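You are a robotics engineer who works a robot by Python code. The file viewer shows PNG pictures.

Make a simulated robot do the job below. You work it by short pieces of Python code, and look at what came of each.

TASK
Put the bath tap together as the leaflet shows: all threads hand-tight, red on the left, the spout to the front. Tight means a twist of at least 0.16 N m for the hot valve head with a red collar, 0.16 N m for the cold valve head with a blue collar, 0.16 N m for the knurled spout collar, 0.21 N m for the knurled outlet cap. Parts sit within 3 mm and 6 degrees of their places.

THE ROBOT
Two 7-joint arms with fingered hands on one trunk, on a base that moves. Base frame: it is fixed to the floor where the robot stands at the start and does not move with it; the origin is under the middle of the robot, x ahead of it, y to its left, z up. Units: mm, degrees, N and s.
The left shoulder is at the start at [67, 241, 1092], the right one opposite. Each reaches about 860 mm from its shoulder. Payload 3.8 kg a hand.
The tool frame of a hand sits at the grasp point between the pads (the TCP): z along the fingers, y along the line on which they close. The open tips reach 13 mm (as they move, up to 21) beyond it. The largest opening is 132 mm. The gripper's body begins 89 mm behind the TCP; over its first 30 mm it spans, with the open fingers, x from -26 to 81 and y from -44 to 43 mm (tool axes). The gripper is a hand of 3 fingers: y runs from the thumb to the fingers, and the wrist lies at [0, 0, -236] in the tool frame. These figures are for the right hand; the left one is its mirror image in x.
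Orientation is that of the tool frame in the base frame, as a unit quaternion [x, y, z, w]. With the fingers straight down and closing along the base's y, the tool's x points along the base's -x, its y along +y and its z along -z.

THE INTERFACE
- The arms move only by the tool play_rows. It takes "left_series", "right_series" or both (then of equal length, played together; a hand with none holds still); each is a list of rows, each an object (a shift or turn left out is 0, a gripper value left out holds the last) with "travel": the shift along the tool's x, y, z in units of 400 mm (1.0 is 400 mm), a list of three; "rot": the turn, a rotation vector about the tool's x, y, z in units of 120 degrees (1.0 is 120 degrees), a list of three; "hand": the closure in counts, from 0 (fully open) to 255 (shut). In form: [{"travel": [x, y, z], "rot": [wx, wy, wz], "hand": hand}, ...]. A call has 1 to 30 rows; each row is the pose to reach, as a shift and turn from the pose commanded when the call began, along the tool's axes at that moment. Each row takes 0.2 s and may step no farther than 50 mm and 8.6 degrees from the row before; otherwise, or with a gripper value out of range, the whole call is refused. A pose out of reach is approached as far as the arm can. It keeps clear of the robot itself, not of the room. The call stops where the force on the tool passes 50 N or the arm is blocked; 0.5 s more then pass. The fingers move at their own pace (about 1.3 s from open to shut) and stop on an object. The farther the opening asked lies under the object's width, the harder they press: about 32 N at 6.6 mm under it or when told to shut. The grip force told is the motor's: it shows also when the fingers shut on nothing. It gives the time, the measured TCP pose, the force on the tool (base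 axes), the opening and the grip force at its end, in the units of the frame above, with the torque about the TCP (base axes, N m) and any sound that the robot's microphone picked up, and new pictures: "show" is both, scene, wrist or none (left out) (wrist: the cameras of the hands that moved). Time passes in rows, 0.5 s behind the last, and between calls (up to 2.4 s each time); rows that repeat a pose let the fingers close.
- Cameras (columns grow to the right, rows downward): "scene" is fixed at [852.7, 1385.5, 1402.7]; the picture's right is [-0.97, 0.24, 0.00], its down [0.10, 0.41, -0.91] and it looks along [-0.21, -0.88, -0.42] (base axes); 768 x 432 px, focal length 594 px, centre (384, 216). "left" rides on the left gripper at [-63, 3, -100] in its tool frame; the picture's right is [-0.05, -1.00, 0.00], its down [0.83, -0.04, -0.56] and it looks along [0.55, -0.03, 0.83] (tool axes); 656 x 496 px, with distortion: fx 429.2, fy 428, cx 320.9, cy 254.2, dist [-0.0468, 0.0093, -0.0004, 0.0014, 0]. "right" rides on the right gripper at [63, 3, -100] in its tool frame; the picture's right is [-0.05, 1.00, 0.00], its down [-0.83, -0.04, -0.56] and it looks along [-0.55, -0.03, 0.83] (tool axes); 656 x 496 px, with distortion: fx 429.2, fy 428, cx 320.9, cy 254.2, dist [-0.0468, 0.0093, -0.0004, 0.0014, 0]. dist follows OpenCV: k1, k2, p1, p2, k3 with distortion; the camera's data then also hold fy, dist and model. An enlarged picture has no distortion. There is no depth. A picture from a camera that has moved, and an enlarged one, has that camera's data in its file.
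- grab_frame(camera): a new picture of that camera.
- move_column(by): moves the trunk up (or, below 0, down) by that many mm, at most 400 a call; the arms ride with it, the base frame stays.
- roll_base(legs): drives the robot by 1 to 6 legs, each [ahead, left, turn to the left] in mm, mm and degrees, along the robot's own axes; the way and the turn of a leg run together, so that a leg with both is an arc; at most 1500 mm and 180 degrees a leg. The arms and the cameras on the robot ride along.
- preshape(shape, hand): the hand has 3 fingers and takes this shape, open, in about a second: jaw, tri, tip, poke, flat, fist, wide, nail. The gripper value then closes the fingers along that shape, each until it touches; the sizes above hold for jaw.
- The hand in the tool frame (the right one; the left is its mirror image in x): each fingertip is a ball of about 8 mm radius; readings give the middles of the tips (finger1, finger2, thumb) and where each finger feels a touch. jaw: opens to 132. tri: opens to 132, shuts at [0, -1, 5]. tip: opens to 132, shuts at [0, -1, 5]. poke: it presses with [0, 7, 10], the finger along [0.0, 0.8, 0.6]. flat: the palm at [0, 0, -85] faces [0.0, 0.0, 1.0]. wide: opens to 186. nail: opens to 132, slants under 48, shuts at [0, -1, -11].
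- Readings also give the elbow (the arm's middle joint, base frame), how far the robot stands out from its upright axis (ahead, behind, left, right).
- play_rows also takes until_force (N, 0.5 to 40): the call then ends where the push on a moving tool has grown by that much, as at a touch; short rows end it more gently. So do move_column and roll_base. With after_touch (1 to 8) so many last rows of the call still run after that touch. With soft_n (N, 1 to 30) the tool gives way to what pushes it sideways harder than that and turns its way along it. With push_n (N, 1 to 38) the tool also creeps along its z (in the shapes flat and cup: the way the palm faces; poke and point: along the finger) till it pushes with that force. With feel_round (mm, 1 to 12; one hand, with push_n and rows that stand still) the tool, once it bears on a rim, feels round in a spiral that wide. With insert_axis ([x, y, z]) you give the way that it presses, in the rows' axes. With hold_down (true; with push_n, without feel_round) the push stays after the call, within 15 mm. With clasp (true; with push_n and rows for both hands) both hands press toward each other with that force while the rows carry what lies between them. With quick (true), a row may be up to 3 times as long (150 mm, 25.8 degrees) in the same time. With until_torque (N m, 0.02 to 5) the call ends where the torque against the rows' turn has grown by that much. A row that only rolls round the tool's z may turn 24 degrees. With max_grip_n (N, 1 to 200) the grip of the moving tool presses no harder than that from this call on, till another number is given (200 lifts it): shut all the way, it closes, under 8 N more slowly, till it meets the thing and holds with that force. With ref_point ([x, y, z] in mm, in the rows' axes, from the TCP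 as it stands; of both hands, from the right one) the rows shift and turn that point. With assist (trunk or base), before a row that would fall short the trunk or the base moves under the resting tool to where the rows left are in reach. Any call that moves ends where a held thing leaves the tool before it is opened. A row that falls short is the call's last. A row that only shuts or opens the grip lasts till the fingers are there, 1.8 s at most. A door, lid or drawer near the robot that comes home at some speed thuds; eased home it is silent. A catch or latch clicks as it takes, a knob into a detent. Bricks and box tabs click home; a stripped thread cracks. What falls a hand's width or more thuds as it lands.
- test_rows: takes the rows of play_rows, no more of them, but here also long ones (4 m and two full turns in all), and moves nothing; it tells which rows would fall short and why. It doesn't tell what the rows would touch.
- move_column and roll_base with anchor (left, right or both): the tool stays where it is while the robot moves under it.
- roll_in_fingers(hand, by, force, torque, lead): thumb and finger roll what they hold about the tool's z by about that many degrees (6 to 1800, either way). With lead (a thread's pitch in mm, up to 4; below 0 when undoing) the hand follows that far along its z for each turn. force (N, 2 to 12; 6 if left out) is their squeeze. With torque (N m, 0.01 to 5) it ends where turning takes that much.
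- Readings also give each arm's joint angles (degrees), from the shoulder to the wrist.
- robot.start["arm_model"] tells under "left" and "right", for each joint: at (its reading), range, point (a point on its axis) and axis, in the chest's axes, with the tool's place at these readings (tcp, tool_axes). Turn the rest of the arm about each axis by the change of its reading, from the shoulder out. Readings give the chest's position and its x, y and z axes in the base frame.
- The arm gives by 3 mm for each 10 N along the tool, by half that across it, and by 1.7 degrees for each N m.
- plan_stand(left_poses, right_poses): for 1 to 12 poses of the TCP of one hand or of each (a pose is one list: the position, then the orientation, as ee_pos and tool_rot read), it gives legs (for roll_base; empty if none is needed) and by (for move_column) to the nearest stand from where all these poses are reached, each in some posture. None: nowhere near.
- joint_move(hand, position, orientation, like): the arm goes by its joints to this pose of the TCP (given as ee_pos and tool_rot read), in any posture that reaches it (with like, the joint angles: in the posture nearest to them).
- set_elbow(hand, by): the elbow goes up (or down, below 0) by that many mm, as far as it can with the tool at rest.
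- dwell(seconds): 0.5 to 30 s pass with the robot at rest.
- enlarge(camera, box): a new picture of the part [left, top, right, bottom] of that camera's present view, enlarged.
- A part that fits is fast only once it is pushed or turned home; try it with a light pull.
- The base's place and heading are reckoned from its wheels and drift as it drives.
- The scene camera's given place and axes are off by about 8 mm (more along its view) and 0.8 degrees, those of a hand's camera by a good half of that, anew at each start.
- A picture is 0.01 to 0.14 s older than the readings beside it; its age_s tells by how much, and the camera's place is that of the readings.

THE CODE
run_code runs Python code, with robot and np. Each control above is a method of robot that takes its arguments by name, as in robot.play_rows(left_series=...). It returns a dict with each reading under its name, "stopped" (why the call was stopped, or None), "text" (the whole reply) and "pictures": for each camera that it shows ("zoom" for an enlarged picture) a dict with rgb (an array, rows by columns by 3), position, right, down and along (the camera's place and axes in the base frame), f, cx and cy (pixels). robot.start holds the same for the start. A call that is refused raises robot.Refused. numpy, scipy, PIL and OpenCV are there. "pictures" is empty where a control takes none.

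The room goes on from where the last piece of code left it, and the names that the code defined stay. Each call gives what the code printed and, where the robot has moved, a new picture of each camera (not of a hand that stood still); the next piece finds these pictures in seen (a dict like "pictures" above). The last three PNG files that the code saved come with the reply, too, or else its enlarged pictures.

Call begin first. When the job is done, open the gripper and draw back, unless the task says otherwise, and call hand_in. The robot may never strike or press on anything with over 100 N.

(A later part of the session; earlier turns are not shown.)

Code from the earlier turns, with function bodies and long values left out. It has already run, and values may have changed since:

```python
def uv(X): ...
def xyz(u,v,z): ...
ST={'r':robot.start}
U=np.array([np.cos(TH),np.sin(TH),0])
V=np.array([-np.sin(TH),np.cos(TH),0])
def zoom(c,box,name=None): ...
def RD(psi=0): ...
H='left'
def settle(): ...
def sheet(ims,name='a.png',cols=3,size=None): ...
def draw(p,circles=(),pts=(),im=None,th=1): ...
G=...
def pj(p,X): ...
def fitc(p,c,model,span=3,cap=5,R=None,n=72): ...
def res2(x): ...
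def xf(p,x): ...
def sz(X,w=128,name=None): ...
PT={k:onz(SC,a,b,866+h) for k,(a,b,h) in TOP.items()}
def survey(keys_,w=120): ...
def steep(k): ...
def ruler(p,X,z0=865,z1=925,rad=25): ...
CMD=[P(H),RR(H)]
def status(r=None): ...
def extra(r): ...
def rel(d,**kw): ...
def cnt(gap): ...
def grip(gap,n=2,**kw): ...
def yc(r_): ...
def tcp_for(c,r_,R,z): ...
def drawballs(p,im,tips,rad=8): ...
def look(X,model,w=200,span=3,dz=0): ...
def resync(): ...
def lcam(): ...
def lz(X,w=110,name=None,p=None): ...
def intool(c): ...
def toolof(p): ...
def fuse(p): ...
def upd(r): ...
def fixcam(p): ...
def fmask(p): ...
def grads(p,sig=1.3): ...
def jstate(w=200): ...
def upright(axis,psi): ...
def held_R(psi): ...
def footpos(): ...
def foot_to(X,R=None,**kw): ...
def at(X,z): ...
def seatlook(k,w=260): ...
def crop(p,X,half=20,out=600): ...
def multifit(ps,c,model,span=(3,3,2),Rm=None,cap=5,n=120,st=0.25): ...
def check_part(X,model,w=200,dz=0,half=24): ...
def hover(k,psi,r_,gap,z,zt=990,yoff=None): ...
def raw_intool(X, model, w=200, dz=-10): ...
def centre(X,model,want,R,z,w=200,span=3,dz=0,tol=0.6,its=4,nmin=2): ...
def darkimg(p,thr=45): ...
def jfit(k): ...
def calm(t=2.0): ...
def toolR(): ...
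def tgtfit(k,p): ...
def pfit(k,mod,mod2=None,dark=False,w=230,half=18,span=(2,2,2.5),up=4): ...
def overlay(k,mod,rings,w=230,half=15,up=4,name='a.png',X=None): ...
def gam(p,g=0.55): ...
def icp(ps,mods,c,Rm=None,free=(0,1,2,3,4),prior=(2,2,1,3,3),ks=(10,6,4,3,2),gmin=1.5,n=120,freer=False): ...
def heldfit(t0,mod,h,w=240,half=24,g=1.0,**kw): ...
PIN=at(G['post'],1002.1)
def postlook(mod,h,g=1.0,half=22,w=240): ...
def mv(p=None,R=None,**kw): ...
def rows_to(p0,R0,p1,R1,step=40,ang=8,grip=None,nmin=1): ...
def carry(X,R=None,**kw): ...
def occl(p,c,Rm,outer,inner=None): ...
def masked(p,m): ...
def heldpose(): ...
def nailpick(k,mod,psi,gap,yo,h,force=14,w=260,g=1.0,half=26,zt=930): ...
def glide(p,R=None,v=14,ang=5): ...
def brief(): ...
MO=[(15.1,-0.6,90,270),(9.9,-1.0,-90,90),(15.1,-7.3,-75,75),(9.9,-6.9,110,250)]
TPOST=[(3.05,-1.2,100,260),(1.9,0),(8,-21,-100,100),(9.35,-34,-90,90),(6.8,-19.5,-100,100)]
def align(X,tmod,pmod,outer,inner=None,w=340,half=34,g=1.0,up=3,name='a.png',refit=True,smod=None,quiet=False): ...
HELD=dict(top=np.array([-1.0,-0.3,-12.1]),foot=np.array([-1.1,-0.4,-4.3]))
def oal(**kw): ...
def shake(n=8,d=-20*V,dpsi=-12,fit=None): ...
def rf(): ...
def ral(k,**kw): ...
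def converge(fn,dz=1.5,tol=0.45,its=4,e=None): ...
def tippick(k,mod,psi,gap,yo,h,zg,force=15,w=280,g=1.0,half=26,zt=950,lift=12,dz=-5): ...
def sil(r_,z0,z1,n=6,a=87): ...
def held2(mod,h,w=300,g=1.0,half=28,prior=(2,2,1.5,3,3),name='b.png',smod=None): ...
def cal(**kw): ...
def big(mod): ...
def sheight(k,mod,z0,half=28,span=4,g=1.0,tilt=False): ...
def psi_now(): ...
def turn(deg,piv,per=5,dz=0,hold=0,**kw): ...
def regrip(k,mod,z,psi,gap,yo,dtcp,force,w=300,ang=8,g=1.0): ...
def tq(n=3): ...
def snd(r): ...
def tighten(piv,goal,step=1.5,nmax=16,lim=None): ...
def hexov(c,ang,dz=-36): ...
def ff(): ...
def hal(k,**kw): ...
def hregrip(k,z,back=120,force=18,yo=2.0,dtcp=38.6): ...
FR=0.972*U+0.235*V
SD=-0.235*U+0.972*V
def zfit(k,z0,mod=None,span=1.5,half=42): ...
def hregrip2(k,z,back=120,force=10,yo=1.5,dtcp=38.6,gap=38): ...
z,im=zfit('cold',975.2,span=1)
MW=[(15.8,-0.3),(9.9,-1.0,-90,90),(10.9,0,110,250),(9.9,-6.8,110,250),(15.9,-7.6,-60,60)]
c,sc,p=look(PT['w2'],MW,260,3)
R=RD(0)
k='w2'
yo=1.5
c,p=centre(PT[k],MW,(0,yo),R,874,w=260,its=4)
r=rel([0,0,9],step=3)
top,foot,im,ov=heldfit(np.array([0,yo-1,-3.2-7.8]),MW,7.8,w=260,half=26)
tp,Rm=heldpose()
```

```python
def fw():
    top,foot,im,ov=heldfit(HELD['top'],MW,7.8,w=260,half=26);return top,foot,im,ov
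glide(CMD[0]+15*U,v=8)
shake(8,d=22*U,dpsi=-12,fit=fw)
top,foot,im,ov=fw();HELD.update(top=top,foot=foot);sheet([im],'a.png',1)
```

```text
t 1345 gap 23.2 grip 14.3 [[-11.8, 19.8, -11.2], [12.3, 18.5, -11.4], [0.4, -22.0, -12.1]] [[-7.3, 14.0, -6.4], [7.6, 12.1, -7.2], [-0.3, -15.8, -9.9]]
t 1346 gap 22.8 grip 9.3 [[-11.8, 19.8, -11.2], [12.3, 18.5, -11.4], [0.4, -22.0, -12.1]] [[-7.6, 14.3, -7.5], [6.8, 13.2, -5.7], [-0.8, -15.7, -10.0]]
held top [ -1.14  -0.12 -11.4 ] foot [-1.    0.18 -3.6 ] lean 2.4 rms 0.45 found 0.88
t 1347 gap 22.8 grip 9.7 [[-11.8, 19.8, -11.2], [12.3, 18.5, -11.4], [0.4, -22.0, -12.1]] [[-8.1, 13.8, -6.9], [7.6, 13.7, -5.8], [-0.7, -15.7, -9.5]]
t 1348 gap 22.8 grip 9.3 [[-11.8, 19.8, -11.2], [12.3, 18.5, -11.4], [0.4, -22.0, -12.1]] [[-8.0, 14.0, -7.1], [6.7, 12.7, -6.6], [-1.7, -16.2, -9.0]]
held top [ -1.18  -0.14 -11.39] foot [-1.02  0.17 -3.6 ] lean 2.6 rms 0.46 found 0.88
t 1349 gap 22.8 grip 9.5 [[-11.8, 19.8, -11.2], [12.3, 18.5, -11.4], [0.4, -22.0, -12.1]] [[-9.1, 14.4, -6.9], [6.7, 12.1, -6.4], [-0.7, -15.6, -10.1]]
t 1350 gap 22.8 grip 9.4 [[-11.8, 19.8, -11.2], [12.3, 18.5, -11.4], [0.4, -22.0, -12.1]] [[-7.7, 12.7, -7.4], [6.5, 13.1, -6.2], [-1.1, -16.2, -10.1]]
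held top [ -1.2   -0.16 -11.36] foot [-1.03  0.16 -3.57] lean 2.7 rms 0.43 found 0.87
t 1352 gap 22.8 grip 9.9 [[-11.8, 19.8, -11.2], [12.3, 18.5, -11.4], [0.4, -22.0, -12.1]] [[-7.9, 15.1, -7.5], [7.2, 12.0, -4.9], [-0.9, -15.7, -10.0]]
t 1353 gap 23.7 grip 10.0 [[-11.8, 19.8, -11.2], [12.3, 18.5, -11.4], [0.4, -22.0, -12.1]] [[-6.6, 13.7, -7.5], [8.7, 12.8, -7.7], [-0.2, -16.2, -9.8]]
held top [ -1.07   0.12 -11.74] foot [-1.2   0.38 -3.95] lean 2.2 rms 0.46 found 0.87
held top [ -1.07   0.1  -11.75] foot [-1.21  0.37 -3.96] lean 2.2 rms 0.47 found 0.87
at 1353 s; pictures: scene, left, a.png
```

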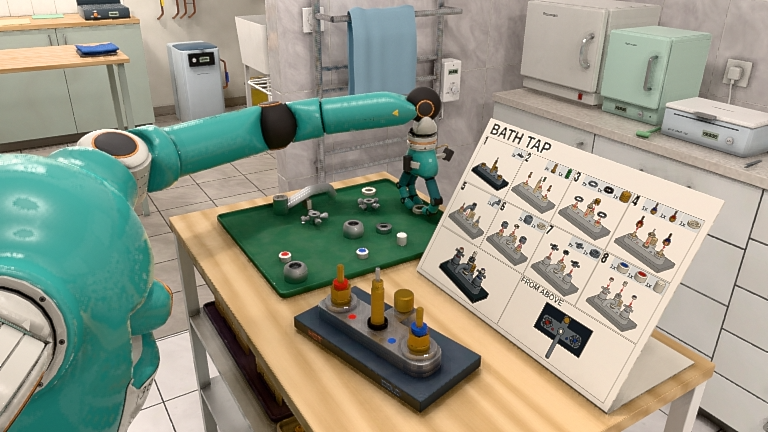

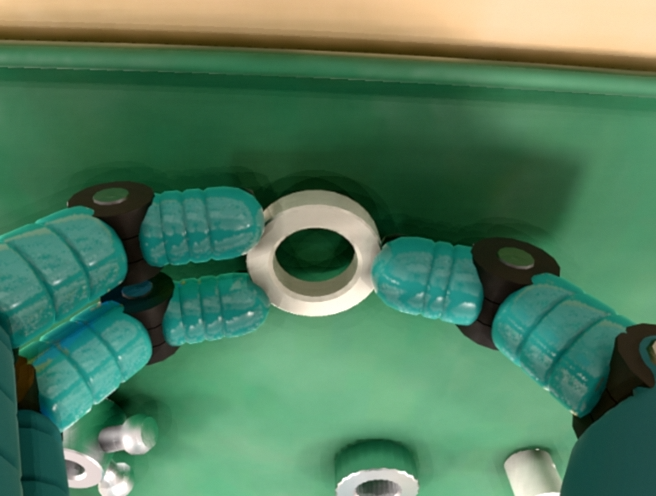

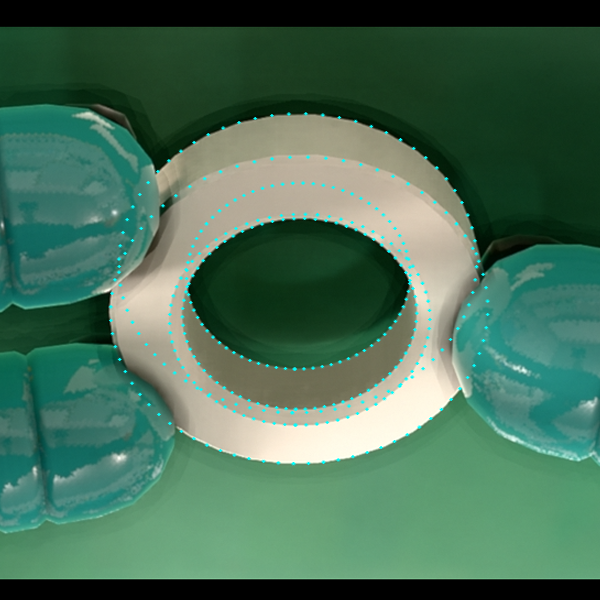

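```python
carry(at(footpos(),900),v=10);brief()
carry(xyz(200,335,900),RD(-10),v=14);brief()
carry(xyz(320,400,900),RD(-15),v=14);brief();fw()
carry(xyz(320,380,875),RD(-15),v=10);brief()
shake(8,d=-25*V,dpsi=10,fit=fw)
top,foot,im,ov=fw();HELD.update(top=top,foot=foot);sheet([im],'a.png',1)
```

```text
t 1354 gap 23.7 grip 10.3 [[-11.8, 19.8, -11.2], [12.3, 18.5, -11.4], [0.4, -22.0, -12.1]] [[-6.8, 13.8, -6.5], [7.8, 13.0, -7.2], [-1.4, -15.9, -10.2]]
t 1358 gap 23.5 grip 9.6 [[-11.8, 19.8, -11.2], [12.3, 18.5, -11.4], [0.4, -22.0, -12.1]] [[-8.2, 13.9, -7.3], [8.0, 12.7, -6.5], [-1.8, -16.2, -10.0]]
t 1362 gap 23.5 grip 10.4 [[-11.8, 19.8, -11.2], [12.3, 18.5, -11.4], [0.4, -22.0, -12.1]] [[-7.8, 13.6, -8.6], [8.2, 13.2, -7.4], [-0.2, -16.8, -10.4]]
held top [ -1.09   0.17 -11.37] foot [-1.09  0.36 -3.58] lean 1.4 rms 0.50 found 0.85
t 1363 gap 23.5 grip 10.1 [[-11.8, 19.8, -11.2], [12.3, 18.5, -11.4], [0.4, -22.0, -12.1]] [[-8.0, 14.1, -8.1], [7.8, 13.4, -6.2], [-1.4, -15.4, -10.1]]
t 1364 gap 23.6 grip 10.2 [[-11.8, 19.8, -11.2], [12.3, 18.5, -11.4], [0.4, -22.0, -12.1]] [[-7.1, 14.3, -7.7], [8.7, 12.5, -7.0], [-0.8, -16.8, -9.5]]
t 1366 gap 23.6 grip 9.7 [[-11.8, 19.8, -11.2], [12.3, 18.5, -11.4], [0.4, -22.0, -12.1]] [[-7.8, 13.7, -7.2], [8.2, 13.2, -7.3], [-1.3, -16.0, -9.8]]
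held top [ -1.18   0.1  -11.4 ] foot [-1.21  0.33 -3.6 ] lean 1.7 rms 0.51 found 0.86
t 1367 gap 23.6 grip 9.6 [[-11.8, 19.8, -11.2], [12.3, 18.5, -11.4], [0.4, -22.0, -12.1]] [[-8.4, 13.8, -7.0], [7.6, 12.8, -7.1], [-0.3, -15.1, -10.3]]
t 1368 gap 23.6 grip 9.8 [[-11.8, 19.8, -11.2], [12.3, 18.5, -11.4], [0.4, -22.0, -12.1]] [[-7.6, 13.5, -7.0], [8.4, 13.0, -5.9], [-0.9, -16.3, -10.7]]
held top [ -1.2    0.08 -11.35] foot [-1.23  0.34 -3.55] lean 1.9 rms 0.54 found 0.86
t 1369 gap 23.6 grip 9.5 [[-11.8, 19.8, -11.2], [12.3, 18.5, -11.4], [0.4, -22.0, -12.1]] [[-8.4, 14.3, -6.5], [8.3, 13.9, -6.5], [-0.6, -15.6, -9.3]]
t 1370 gap 23.6 grip 9.9 [[-11.8, 19.8, -11.2], [12.3, 18.5, -11.4], [0.4, -22.0, -12.1]] [[-8.4, 14.1, -6.8], [7.9, 13.0, -5.4], [-1.4, -15.7, -10.4]]
held top [ -1.23   0.07 -11.32] foot [-1.26  0.33 -3.53] lean 1.9 rms 0.54 found 0.86
t 1372 gap 23.6 grip 9.3 [[-11.8, 19.8, -11.2], [12.3, 18.5, -11.4], [0.4, -22.0, -12.1]] [[-8.3, 14.5, -6.7], [8.5, 12.7, -6.2], [-1.3, -15.9, -9.8]]
t 1373 gap 23.6 grip 9.9 [[-11.8, 19.8, -11.2], [12.3, 18.5, -11.4], [0.4, -22.0, -12.1]] [[-8.2, 14.4, -6.9], [7.3, 13.6, -5.9], [-1.7, -15.4, -10.4]]
held top [ -1.25   0.03 -11.27] foot [-1.28  0.3  -3.48] lean 2.0 rms 0.53 found 0.86
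held top [ -1.24   0.03 -11.24] foot [-1.26  0.31 -3.45] lean 2.1 rms 0.50 found 0.85
at 1373 s; pictures: scene, left, a.png
```

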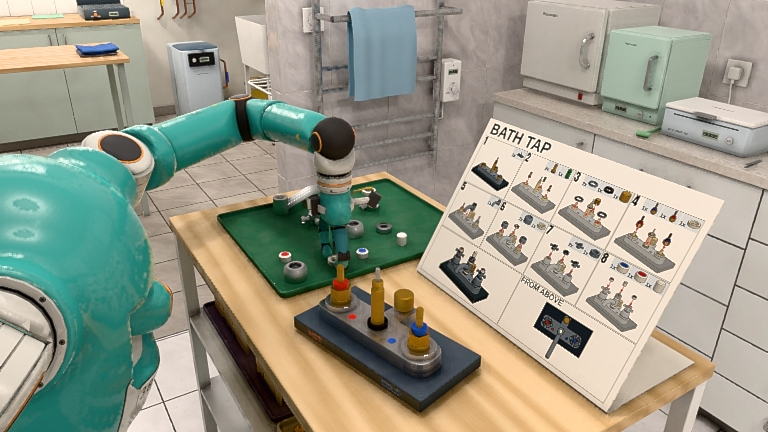

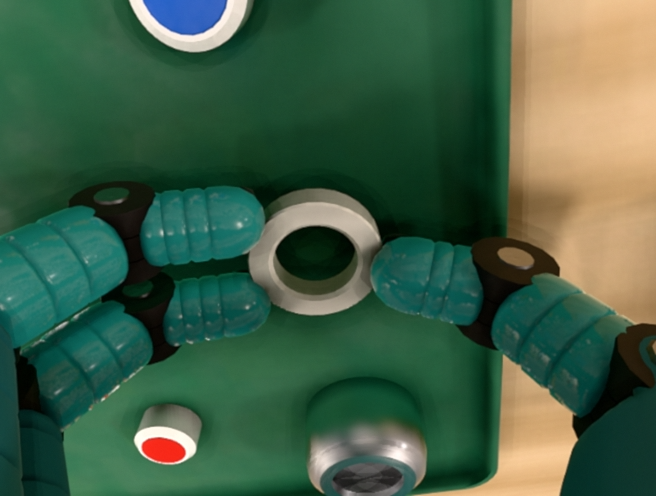

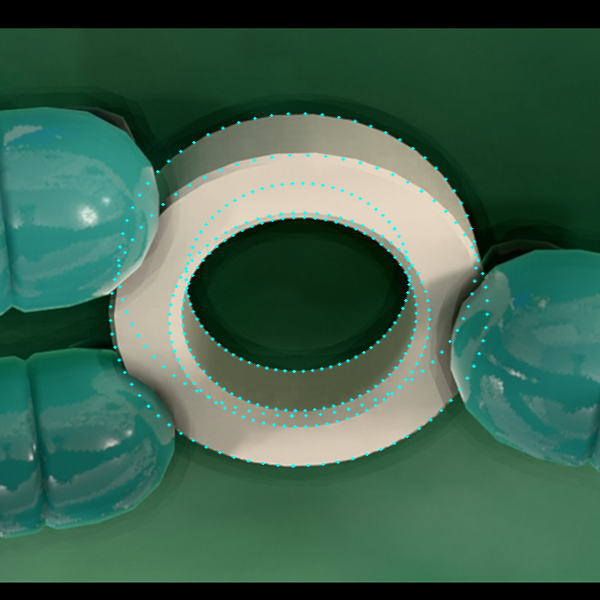

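```python
carry(at(footpos(),900),v=10)
r=robot.move_column(by=50);upd(r);print(r['stopped']);resync();calm(0.5);brief()
carry(xyz(365,470,990),RD(-15),v=14);brief()
carry(xyz(372,500,1010),RD(-15),v=14);brief()
top,foot,im,ov=fw();HELD.update(top=top,foot=foot)
carry(at(PIN,1009),held_R(-15),v=14);calm(1.5);brief()
def wal(**kw): return align(PIN,TPOST,MW,[(15.9,0),(15.9,-7.8)],[(9.9,-1),(9.9,-6.8)],w=280,half=26,up=-5,**kw)
e=wal();print([l for l in ST['r']['text'].split('\n') if 'left_joint' in l or 'chest p' in l])
```

```text
None
t 1376 gap 23.8 grip 9.5 [[-11.8, 19.8, -11.2], [12.2, 17.9, -11.8], [-0.4, -21.5, -11.3]] [[-7.2, 14.6, -6.1], [6.6, 12.3, -5.5], [-1.3, -16.7, -9.0]]
t 1379 gap 23.5 grip 10.0 [[-11.8, 19.8, -11.2], [12.1, 18.3, -11.0], [-0.4, -21.5, -11.3]] [[-6.9, 13.8, -6.1], [7.1, 13.1, -6.3], [-0.9, -16.1, -9.5]]
t 1380 gap 23.5 grip 9.5 [[-11.8, 19.8, -11.2], [12.1, 18.3, -11.0], [-0.4, -21.5, -11.3]] [[-6.9, 15.3, -5.3], [7.0, 12.4, -6.8], [-0.6, -16.0, -8.5]]
held top [ -1.16  -0.53 -10.92] foot [-1.24 -0.04 -3.14] lean 3.7 rms 0.43 found 0.87
t 1385 gap 22.7 grip 10.7 [[-11.8, 19.8, -11.2], [12.1, 18.3, -11.0], [-0.4, -21.5, -11.3]] [[-7.5, 14.0, -7.3], [7.6, 12.3, -7.7], [-0.7, -16.4, -8.7]]
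 in hand: shift [-0.15  0.4  -0.03] rms 0.40 found 0.79
 hand offset by the target [ 0.36 -0.06  0.  ] rms 0.45 found 0.78
 foot-target: model [-0.81 -0.98  6.65] left [-0.53 -1.21  6.65] both [-0.42 -1.22  6.49] rms 0.61 found 0.65
['left_joint angles: [112.9, 38.7, -64.8, 93.3, -81.0, 96.4, -4.1]', 'chest position: [1149.4, 687.0, 1125.8]']
at 1385 s; pictures: scene, right, left, a.png
```

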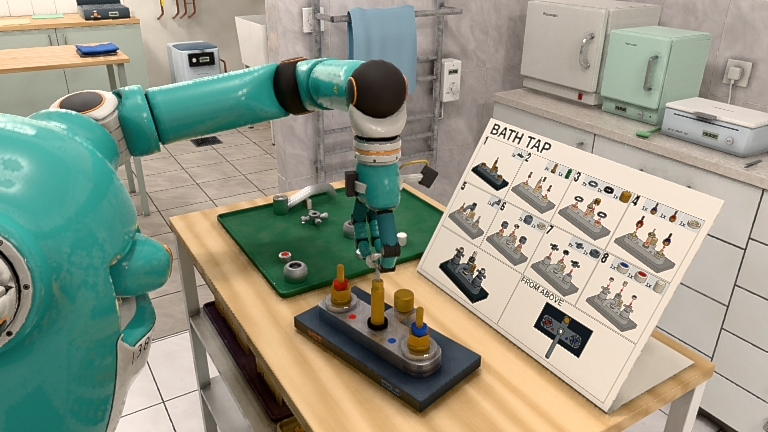

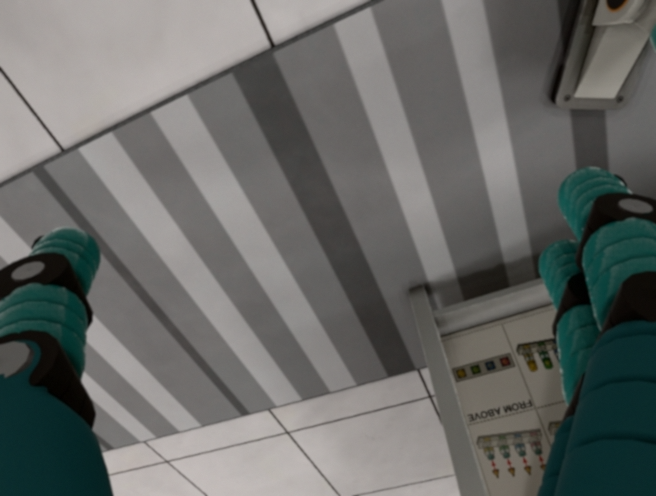

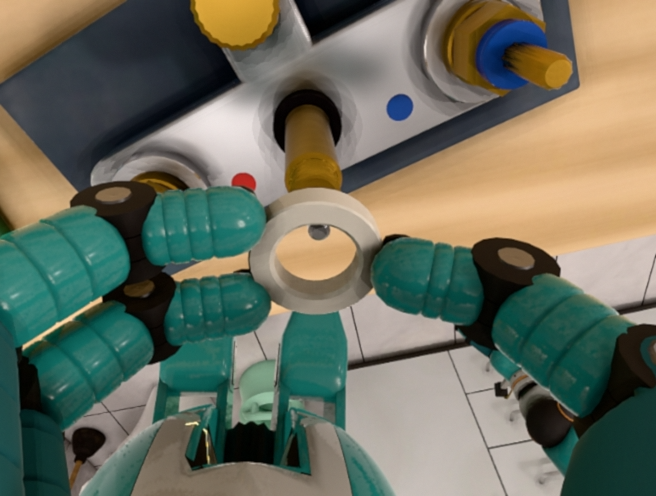

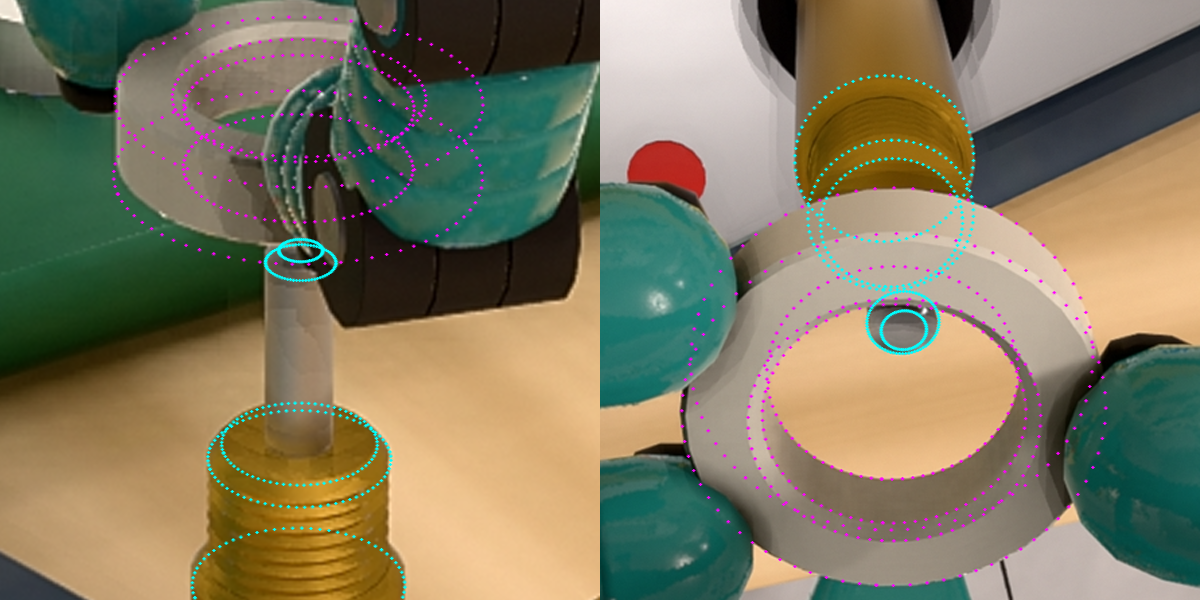

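```python
rel([-e[0],-e[1],0]);r=rel([0,0,-22],step=2.5,until_force=2.5);print(status());assert not r['stopped'];settle()
t,f=held2(MW,7.8,w=280,half=26,prior=(2,2,2,3,3));HELD.update(top=t,foot=f)
foot_to(at(PIN,986),held_R(-15));settle()
e=converge(wal,dz=-16.5,tol=0.5,its=3);brief()
```

```text
tcp [381.29 623.62 984.9 ] F [-0.1  0.4  0.3] T [-0.05  0.   -0.01] gap 22.5 grip 12.7 
held2 top [ -1.65  -0.31 -11.53] foot [-1.71  0.03 -3.73] world lean [-0.52 -1.22] rms 0.60 found 0.72
 in hand: shift [ 0.41 -0.01  0.72] rms 0.45 found 0.86
 hand offset by the target [ 0.1  -0.03  0.  ] rms 0.43 found 0.18
 foot-target: model [  0.09   0.04 -16.08] left [  0.69  -0.05 -16.8 ] both [  0.47  -0.04 -16.46] rms 0.61 found 0.78
t 1389 gap 22.5 grip 12.6 [[-11.8, 19.8, -11.2], [12.1, 18.3, -11.0], [-0.4, -21.5, -11.3]] [[-6.6, 13.9, -6.0], [7.0, 12.7, -5.6], [-0.6, -15.7, -8.7]]
at 1389 s; pictures: scene, left, b.png, a.png
```

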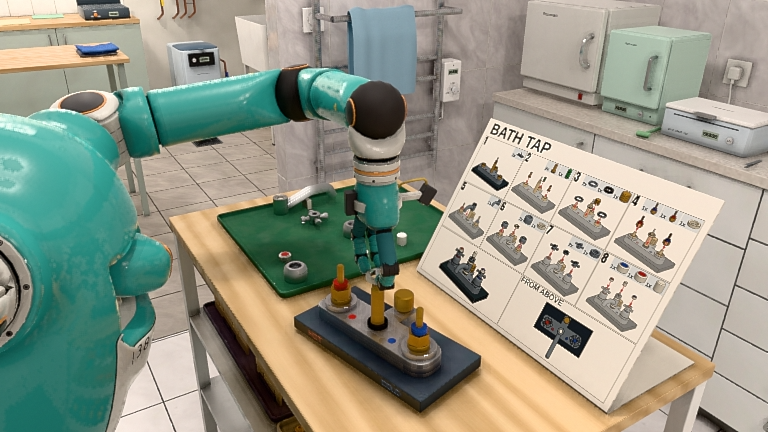

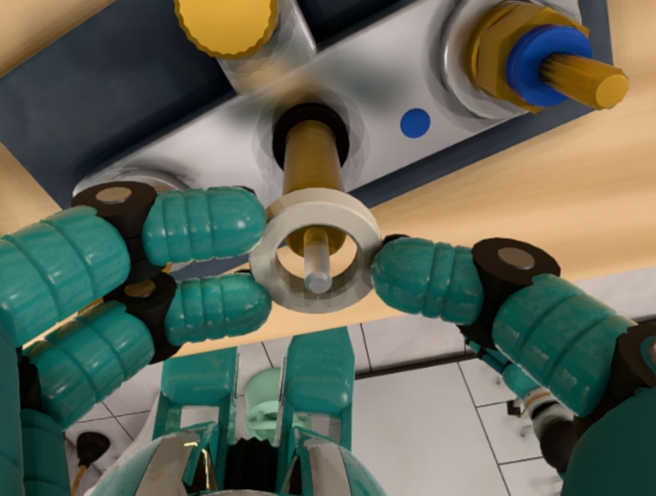

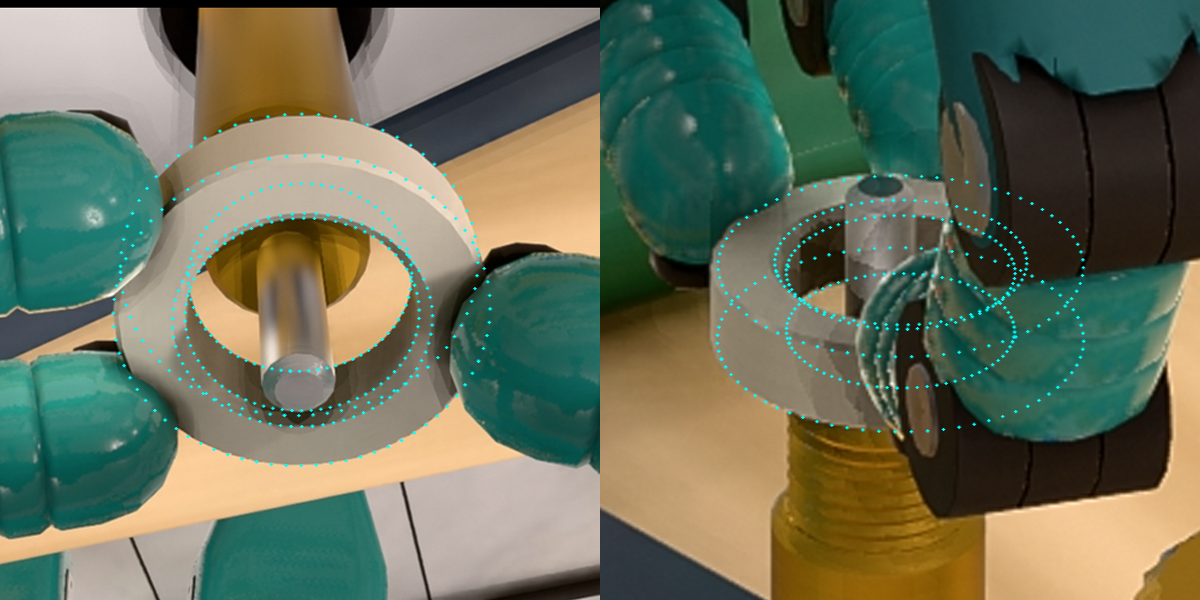

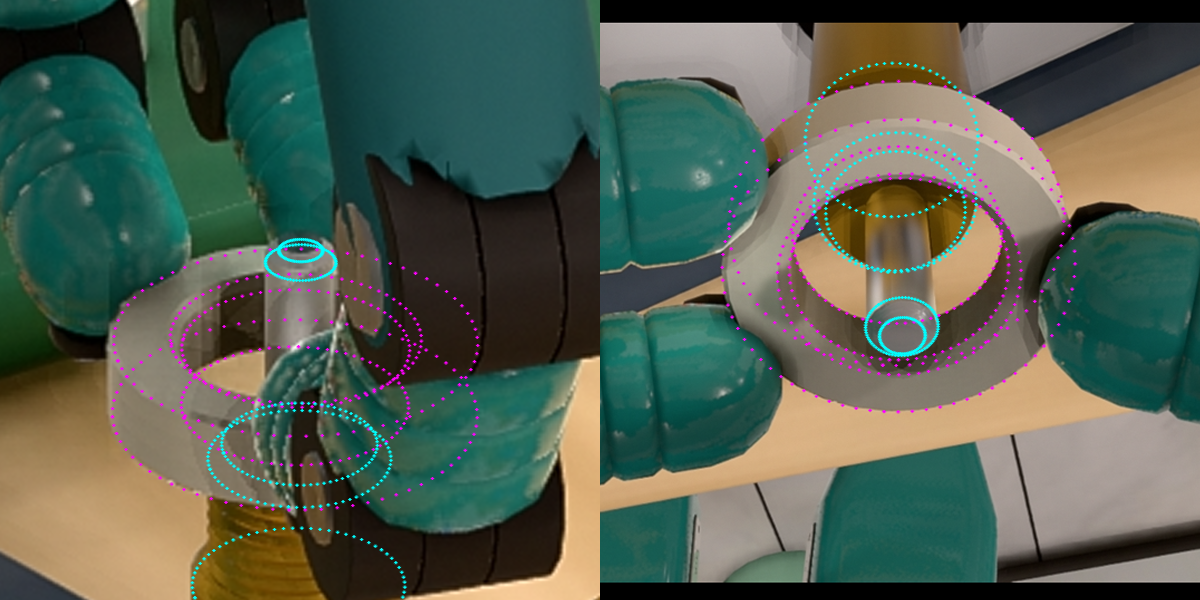

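```python
rel(-0.7*U);r=rel([0,0,-14.5],step=1.5,until_force=2.5);print(status());assert not r['stopped'];settle()
e=wal();
if np.linalg.norm(e[:2])>0.45: rel([-0.8*e[0],-0.8*e[1],0]);settle();e=wal()
r=mv(at(CMD[0],945),step=1.5,until_force=3);print(status());brief()
t,f=held2(MW,7.8,w=280,half=30,prior=(2,2,2,3,3))
```

```text
tcp [381.46 621.25 967.4 ] F [ 0.5 -0.7 -0.4] T [-0.01  0.01  0.02] gap 22.5 grip 12.7 
 in hand: shift [ 0.52 -0.13  1.32] rms 0.65 found 0.62
 hand offset by the target [ 0.78 -0.05  0.  ] rms 0.48 found 0.74
 foot-target: model [ -0.61  -0.18 -30.49] left [  1.06  -0.29 -31.79] both [  0.5   -0.27 -30.94] rms 0.75 found 0.64
 in hand: shift [ 0.57 -0.12  1.39] rms 0.64 found 0.64
 hand offset by the target [ 1.1  -0.09  0.  ] rms 0.50 found 0.74
 foot-target: model [ -0.95  -0.15 -30.44] left [  1.11  -0.33 -31.82] both [  0.73  -0.3  -31.2 ] rms 0.72 found 0.63
tcp [382.12 621.98 943.5 ] F [-1.  -0.9  0. ] T [0.03 0.01 0.  ] gap 22.4 grip 14.4 
t 1397 gap 22.4 grip 14.4 [[-11.8, 19.8, -11.2], [12.1, 18.3, -11.0], [-0.4, -21.5, -11.3]] [[-6.9, 13.8, -6.7], [7.1, 12.4, -5.7], [-0.7, -16.2, -9.1]]
held2 top [ -1.17  -0.76 -10.59] foot [-1.14 -0.41 -2.79] world lean [-0.33  0.32] rms 0.72 found 0.75
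at 1397 s; pictures: scene, left, a.png, b.png
```

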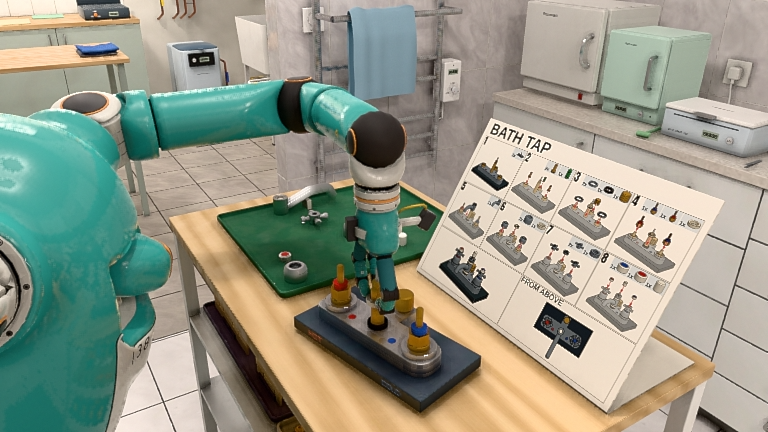

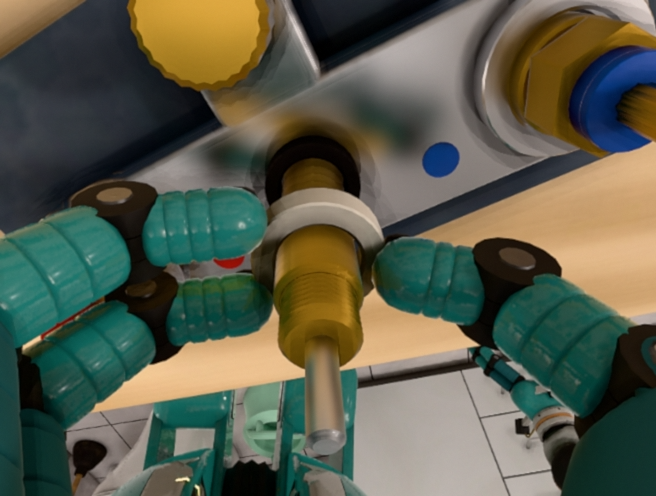

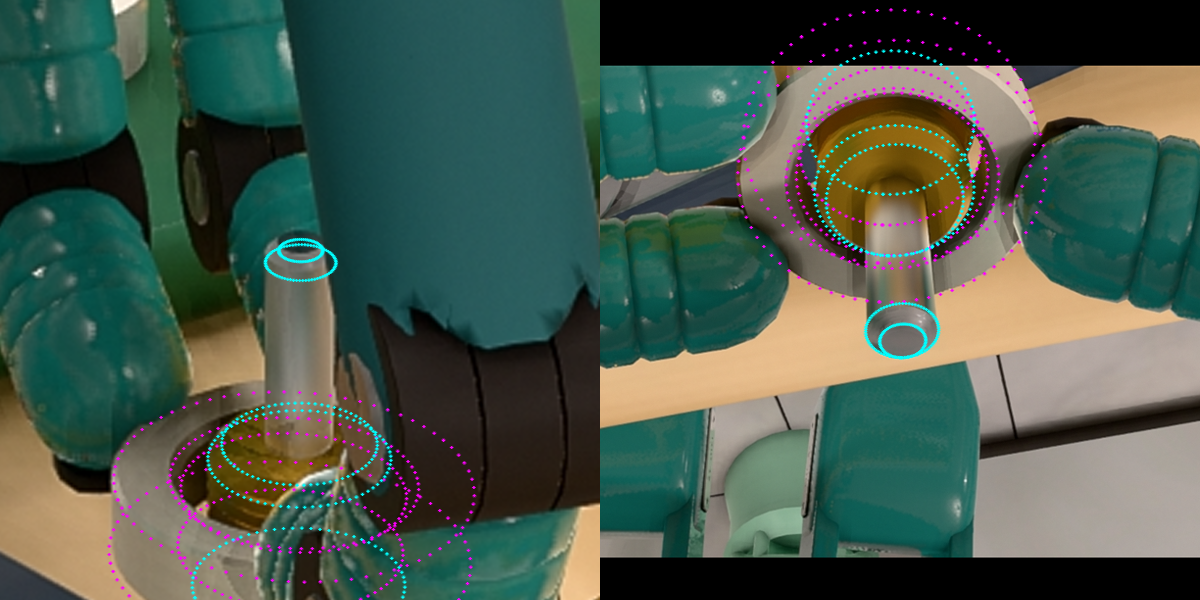

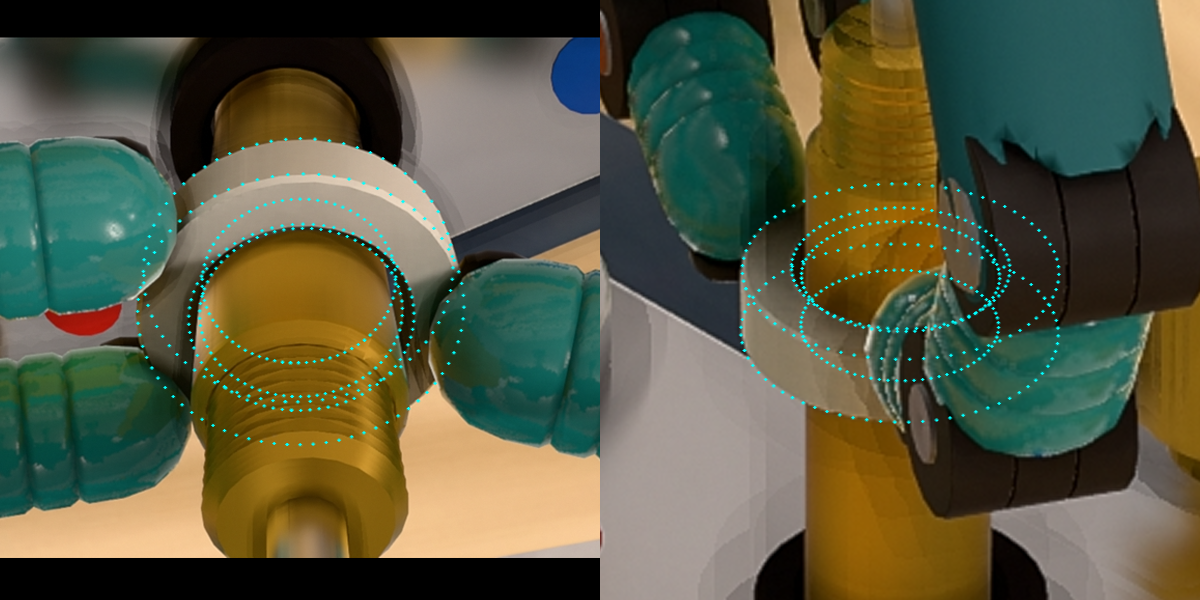

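```python
r=mv(at(CMD[0],920),step=1.5,until_force=3);print(status());brief()
if not r['stopped']:
    r=grip(33,3);print(status(),snd(r));calm(0.5)
    X=at(G['post'],922)
    sheet([crop(sz(X),X,36),crop(lz(X,420),X,36)],'a.png',2)
```

```text
tcp [381.97 620.56 928.1 ] F [ 1.8  0.3 -0.4] T [-0.01  0.01  0.03] gap 22.4 grip 14.1 STOP: stopped in row 12 (left hand): the force on the tool changed by as much as was asked; the commanded pose now lies on the row's line, as far along as the tool got
t 1400 gap 22.4 grip 14.1 [[-11.8, 19.8, -11.2], [12.1, 18.3, -11.0], [-0.4, -21.5, -11.3]] [[-7.2, 14.1, -4.8], [7.0, 11.5, -5.0], [-0.7, -17.8, -8.0]]
at 1400 s; pictures: scene, left
```

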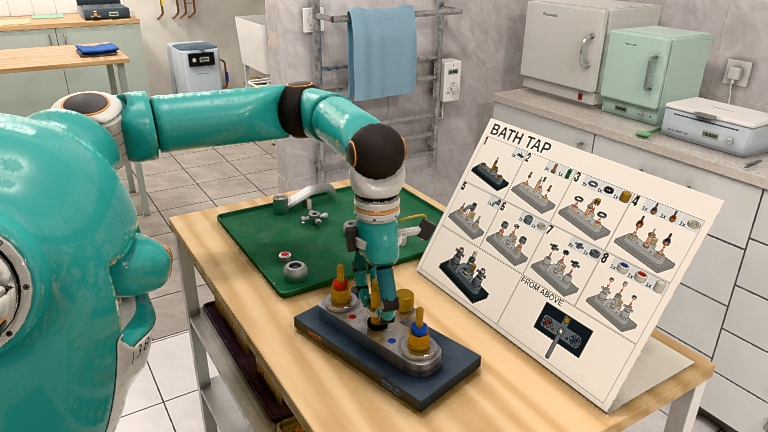

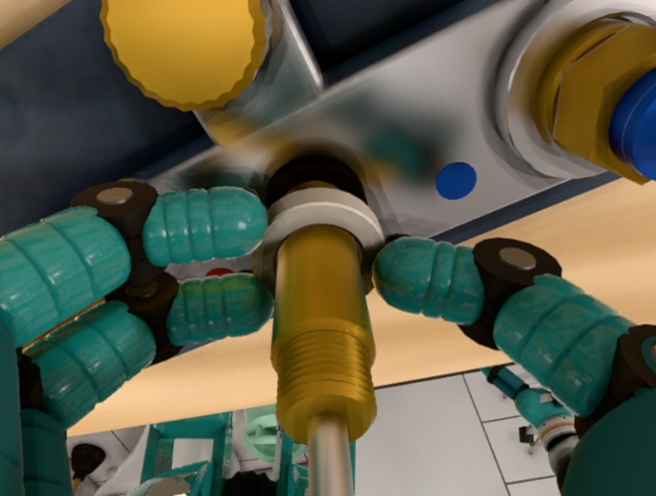

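```python
print(tq(3))
X=at(G['post'],945)
t,f=held2(MW,7.8,w=280,half=30,prior=(2,2,2,3,3));print(uv(CMD[0]+CMD[1].apply(f))-uv(G['post']))
sheet([crop(sz(X,w=200),X,100)],'a.png',1,size=1000)
```

```text
(array([ 0.  , -0.01,  0.01]), array([ 2.23, -0.73,  0.27]))
held2 top [ -1.09  -0.14 -10.87] foot [-0.74  0.16 -3.09] world lean [-2.7   0.49] rms 0.76 found 0.57
[ 0.36 -0.6  23.39]
Traceback (most recent call last):
  File "code140", line 4, in <module>
    sheet([crop(sz(X,w=200),X,100)],'a.png',1,size=1000)
    ~~~~~^^^^^^^^^^^^^^^^^^^^^^^^^^^^^^^^^^^^^^^^^^^^^^^
  File "code29", line 10, in sheet
    ims=[i if (i.shape[1],i.shape[0])==size else cv2.resize(i,size,interpolation=cv2.INTER_AREA) for i in ims]
                                                 ~~~~~~~~~~^^^^^^^^^^^^^^^^^^^^^^^^^^^^^^^^^^^^^
cv2.error: OpenCV(4.12.0) :-1: error: (-5:Bad argument) in function 'resize'
> Overload resolution failed:
>  - Can't parse 'dsize'. Input argument doesn't provide sequence protocol
>  - Can't parse 'dsize'. Input argument doesn't provide sequence protocol
at 1402 s; pictures: scene, b.png
```

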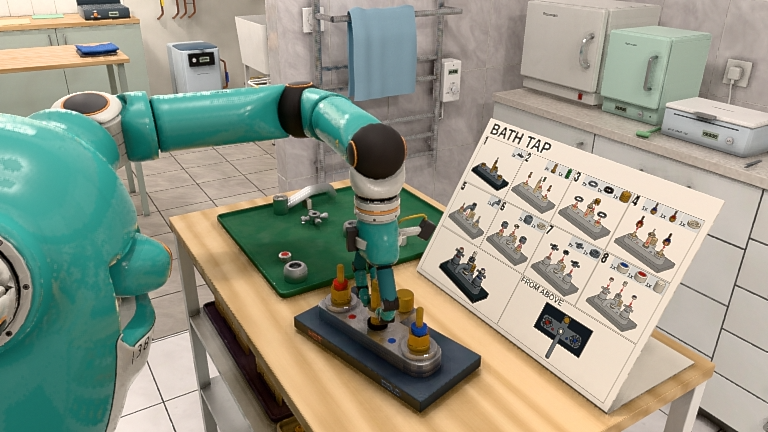

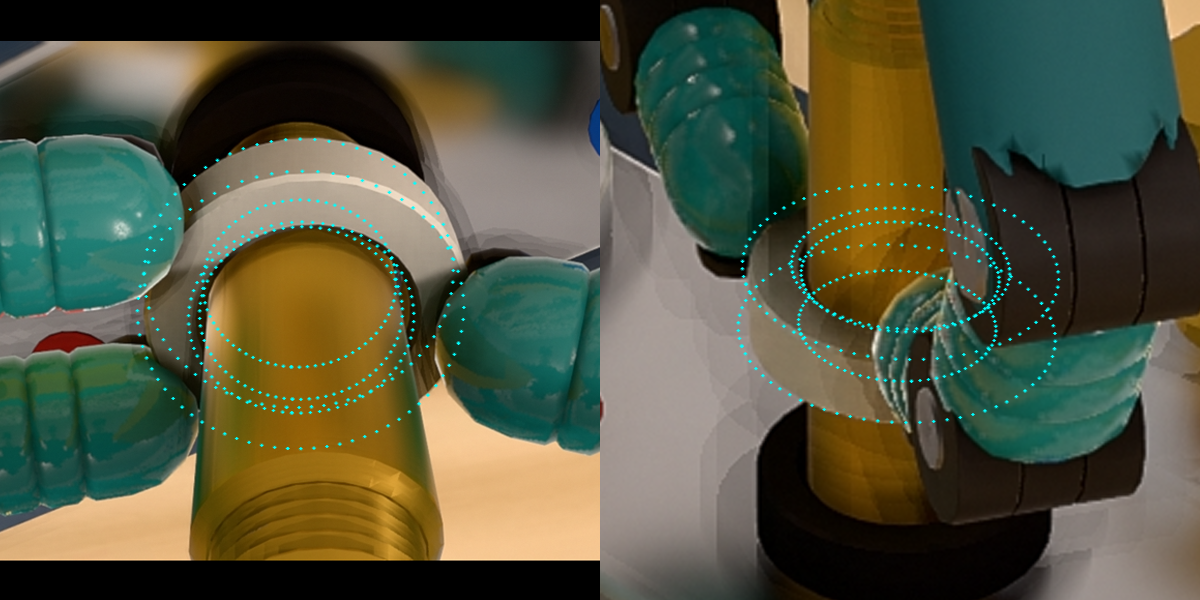

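```python
mv(CMD[0]+np.array([0.6,-0.1,0]),contact=True);print(tq(2))
r=mv(at(CMD[0],920.5),step=1.2,until_force=4);print(status());brief()
r=grip(32,3);print(status(),snd(r));calm(0.5)
X=at(G['post'],922)
sheet([crop(sz(X),X,36),crop(lz(X,420),X,36)],'a.png',2)
```

```text
(array([-0.01,  0.02,  0.03]), array([ 0.4 , -0.05, -0.05]))
tcp [380.69 622.45 923.2 ] F [-0.2  0.7 -0.7] T [0.   0.   0.01] gap 22.4 grip 13.5 
t 1405 gap 22.4 grip 13.5 [[-11.8, 19.8, -11.2], [12.1, 18.3, -11.0], [-0.4, -21.5, -11.3]] [[-7.1, 13.7, -4.5], [7.2, 12.3, -5.3], [-0.9, -17.4, -8.8]]
tcp [381.23 621.85 920.7 ] F [ 0.   0.2 -0.2] T [-0.02 -0.03  0.03] gap 31.0 grip 0.1  []
at 1407 s; pictures: scene, left, a.png
```

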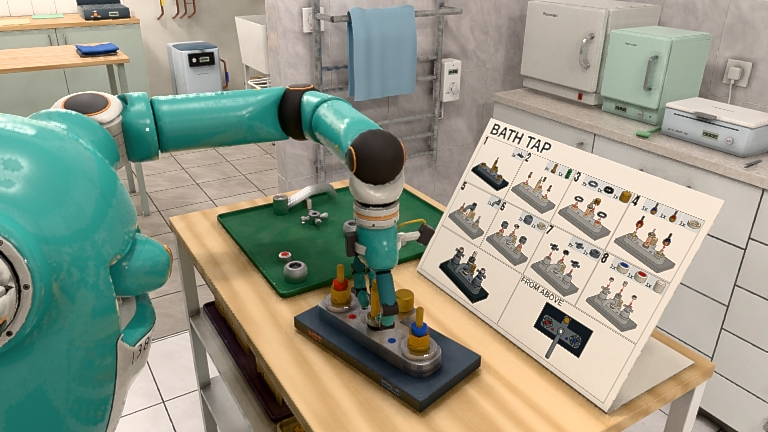

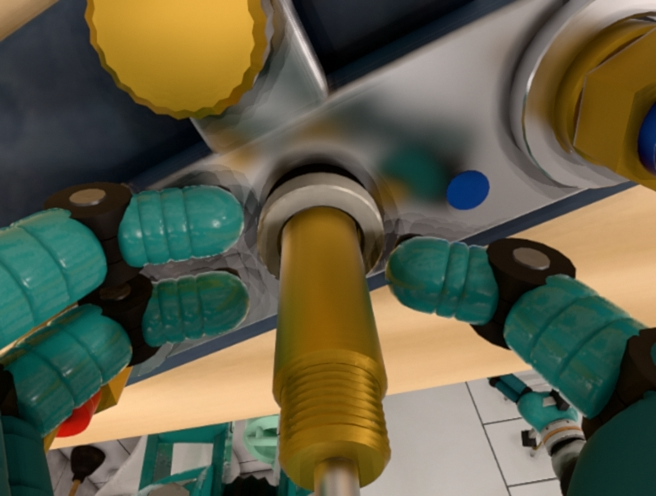

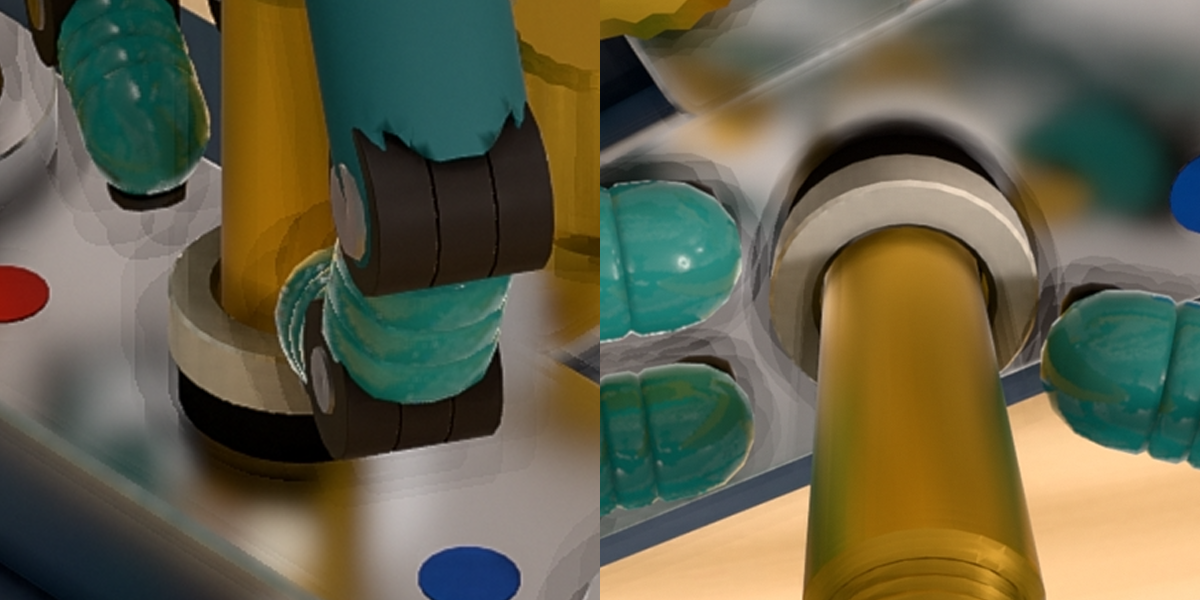

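```python
mv(at(CMD[0],960),step=5,until_force=4);glide(at(CMD[0],1012),v=14)
glide(xyz(365,470,1000),v=25)
upd(robot.preshape(shape='tip',hand=H));grip(50,2)
glide(xyz(300,200,975),RD(0),v=30)
glide(xyz(290,115,960),RD(0),v=25);calm(1.5)
from PIL import Image
a=zoom('scene',[436,185,616,286],None)['rgb'];b=zoom('scene',[505,225,675,345],None)['rgb'];c_=zoom('scene',[505,285,625,375],None)['rgb']
Image.fromarray(a.astype(np.uint8)).save('l1.png');Image.fromarray(b.astype(np.uint8)).save('l2.png');Image.fromarray(c_.astype(np.uint8)).save('l3.png')
```

```text
at 1423 s; pictures: scene, left, l1.png, l2.png, l3.png
```

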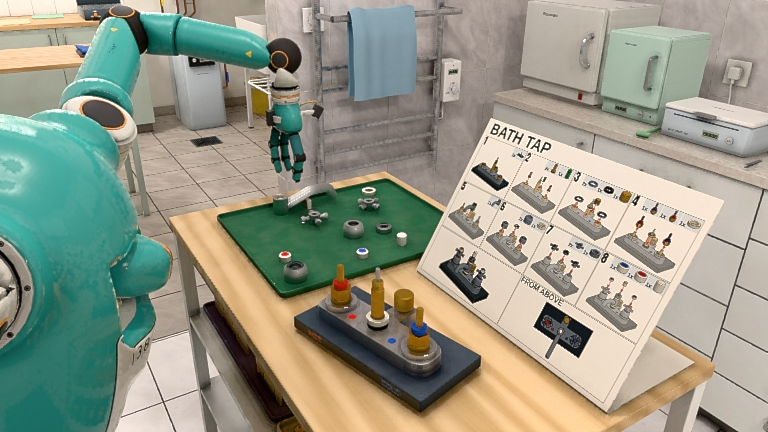

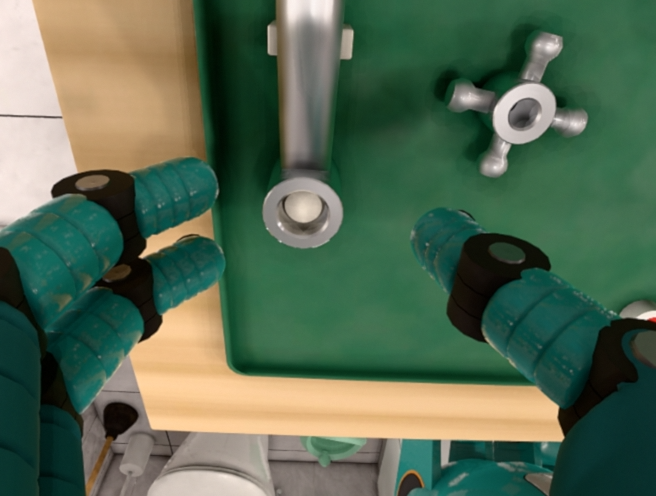

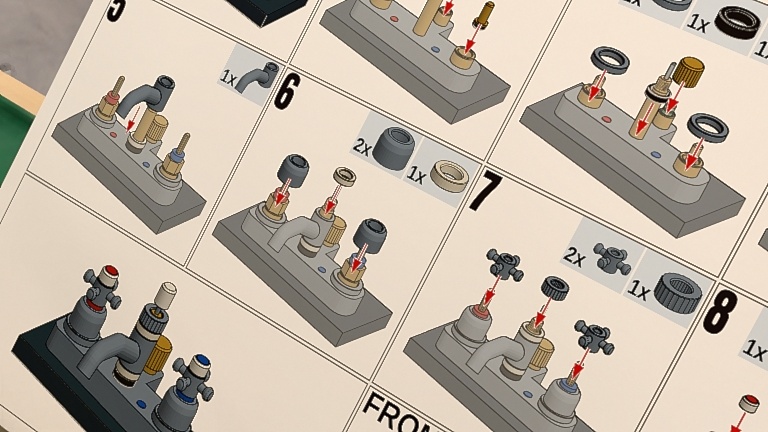

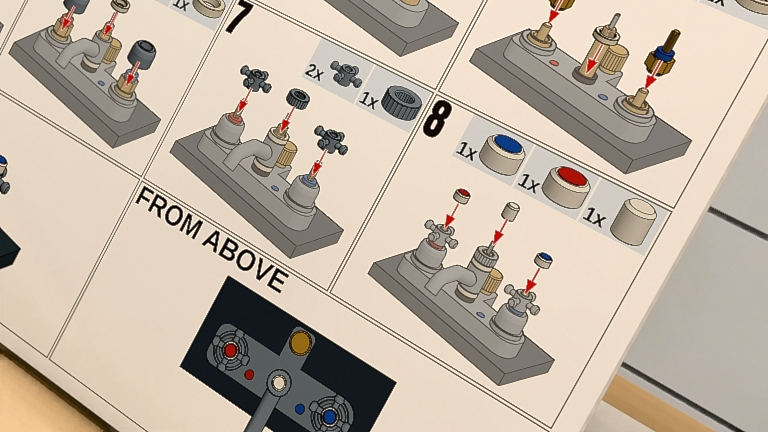

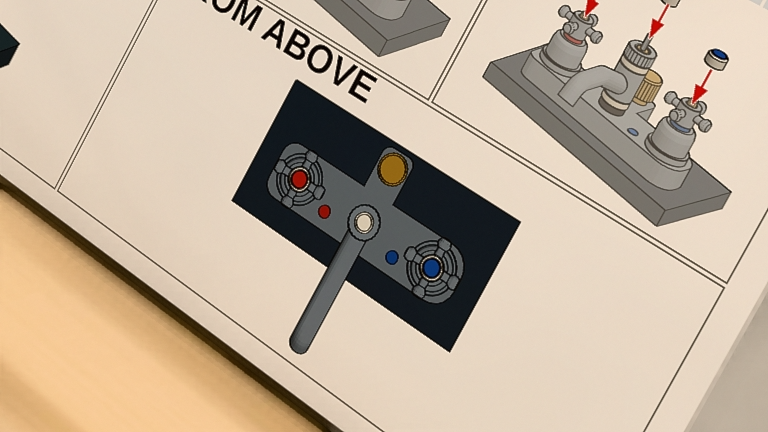

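```python
print([l for l in ST['r']['text'].split('\n') if 'left_joint' in l or 'chest p' in l])
X=PT['spout'] if 'spout' in PT else xyz(314.8,110.8,904);print(uv(X),list(PT))
Xa=X-55*U
i1=crop(sz(Xa,w=100),Xa,95);i2=crop(lz(X,200),X-[0,0,5],28);i3=crop(sz(X-[0,0,15],w=50),X-[0,0,15],35)
upd(robot.preshape(shape='jaw',hand=H));grip(32,3);brief()
Xh=CMD[0]+[0,0,30]
glide(CMD[0],RD(50),ang=8)
i4=crop(sz(Xh,w=100),Xh,80)
sheet([i1,i2,i3,i4],'a.png',2)
```

```text
['left_joint angles: [79.7, 117.3, -64.7, 110.8, -71.0, 79.8, -54.4]', 'chest position: [1148.3, 687.1, 1125.1]']
[313.36 110.91 904.62] ['w1', 'h1', 'blue', 'w2', 'red', 'j1', 'ring1', 'collar', 'knob', 'cap', 'shr1', 'bidx', 'ring2', 'h2', 'j2', 'oring', 'green', 'ridx', 'shr2', 'spout']
t 1426 gap 33.6 grip 0.0 [[-11.2, 23.4, 5.1], [12.0, 24.1, 5.0], [0.0, -25.7, 4.5]] None
at 1429 s; pictures: scene, left, a.png
```

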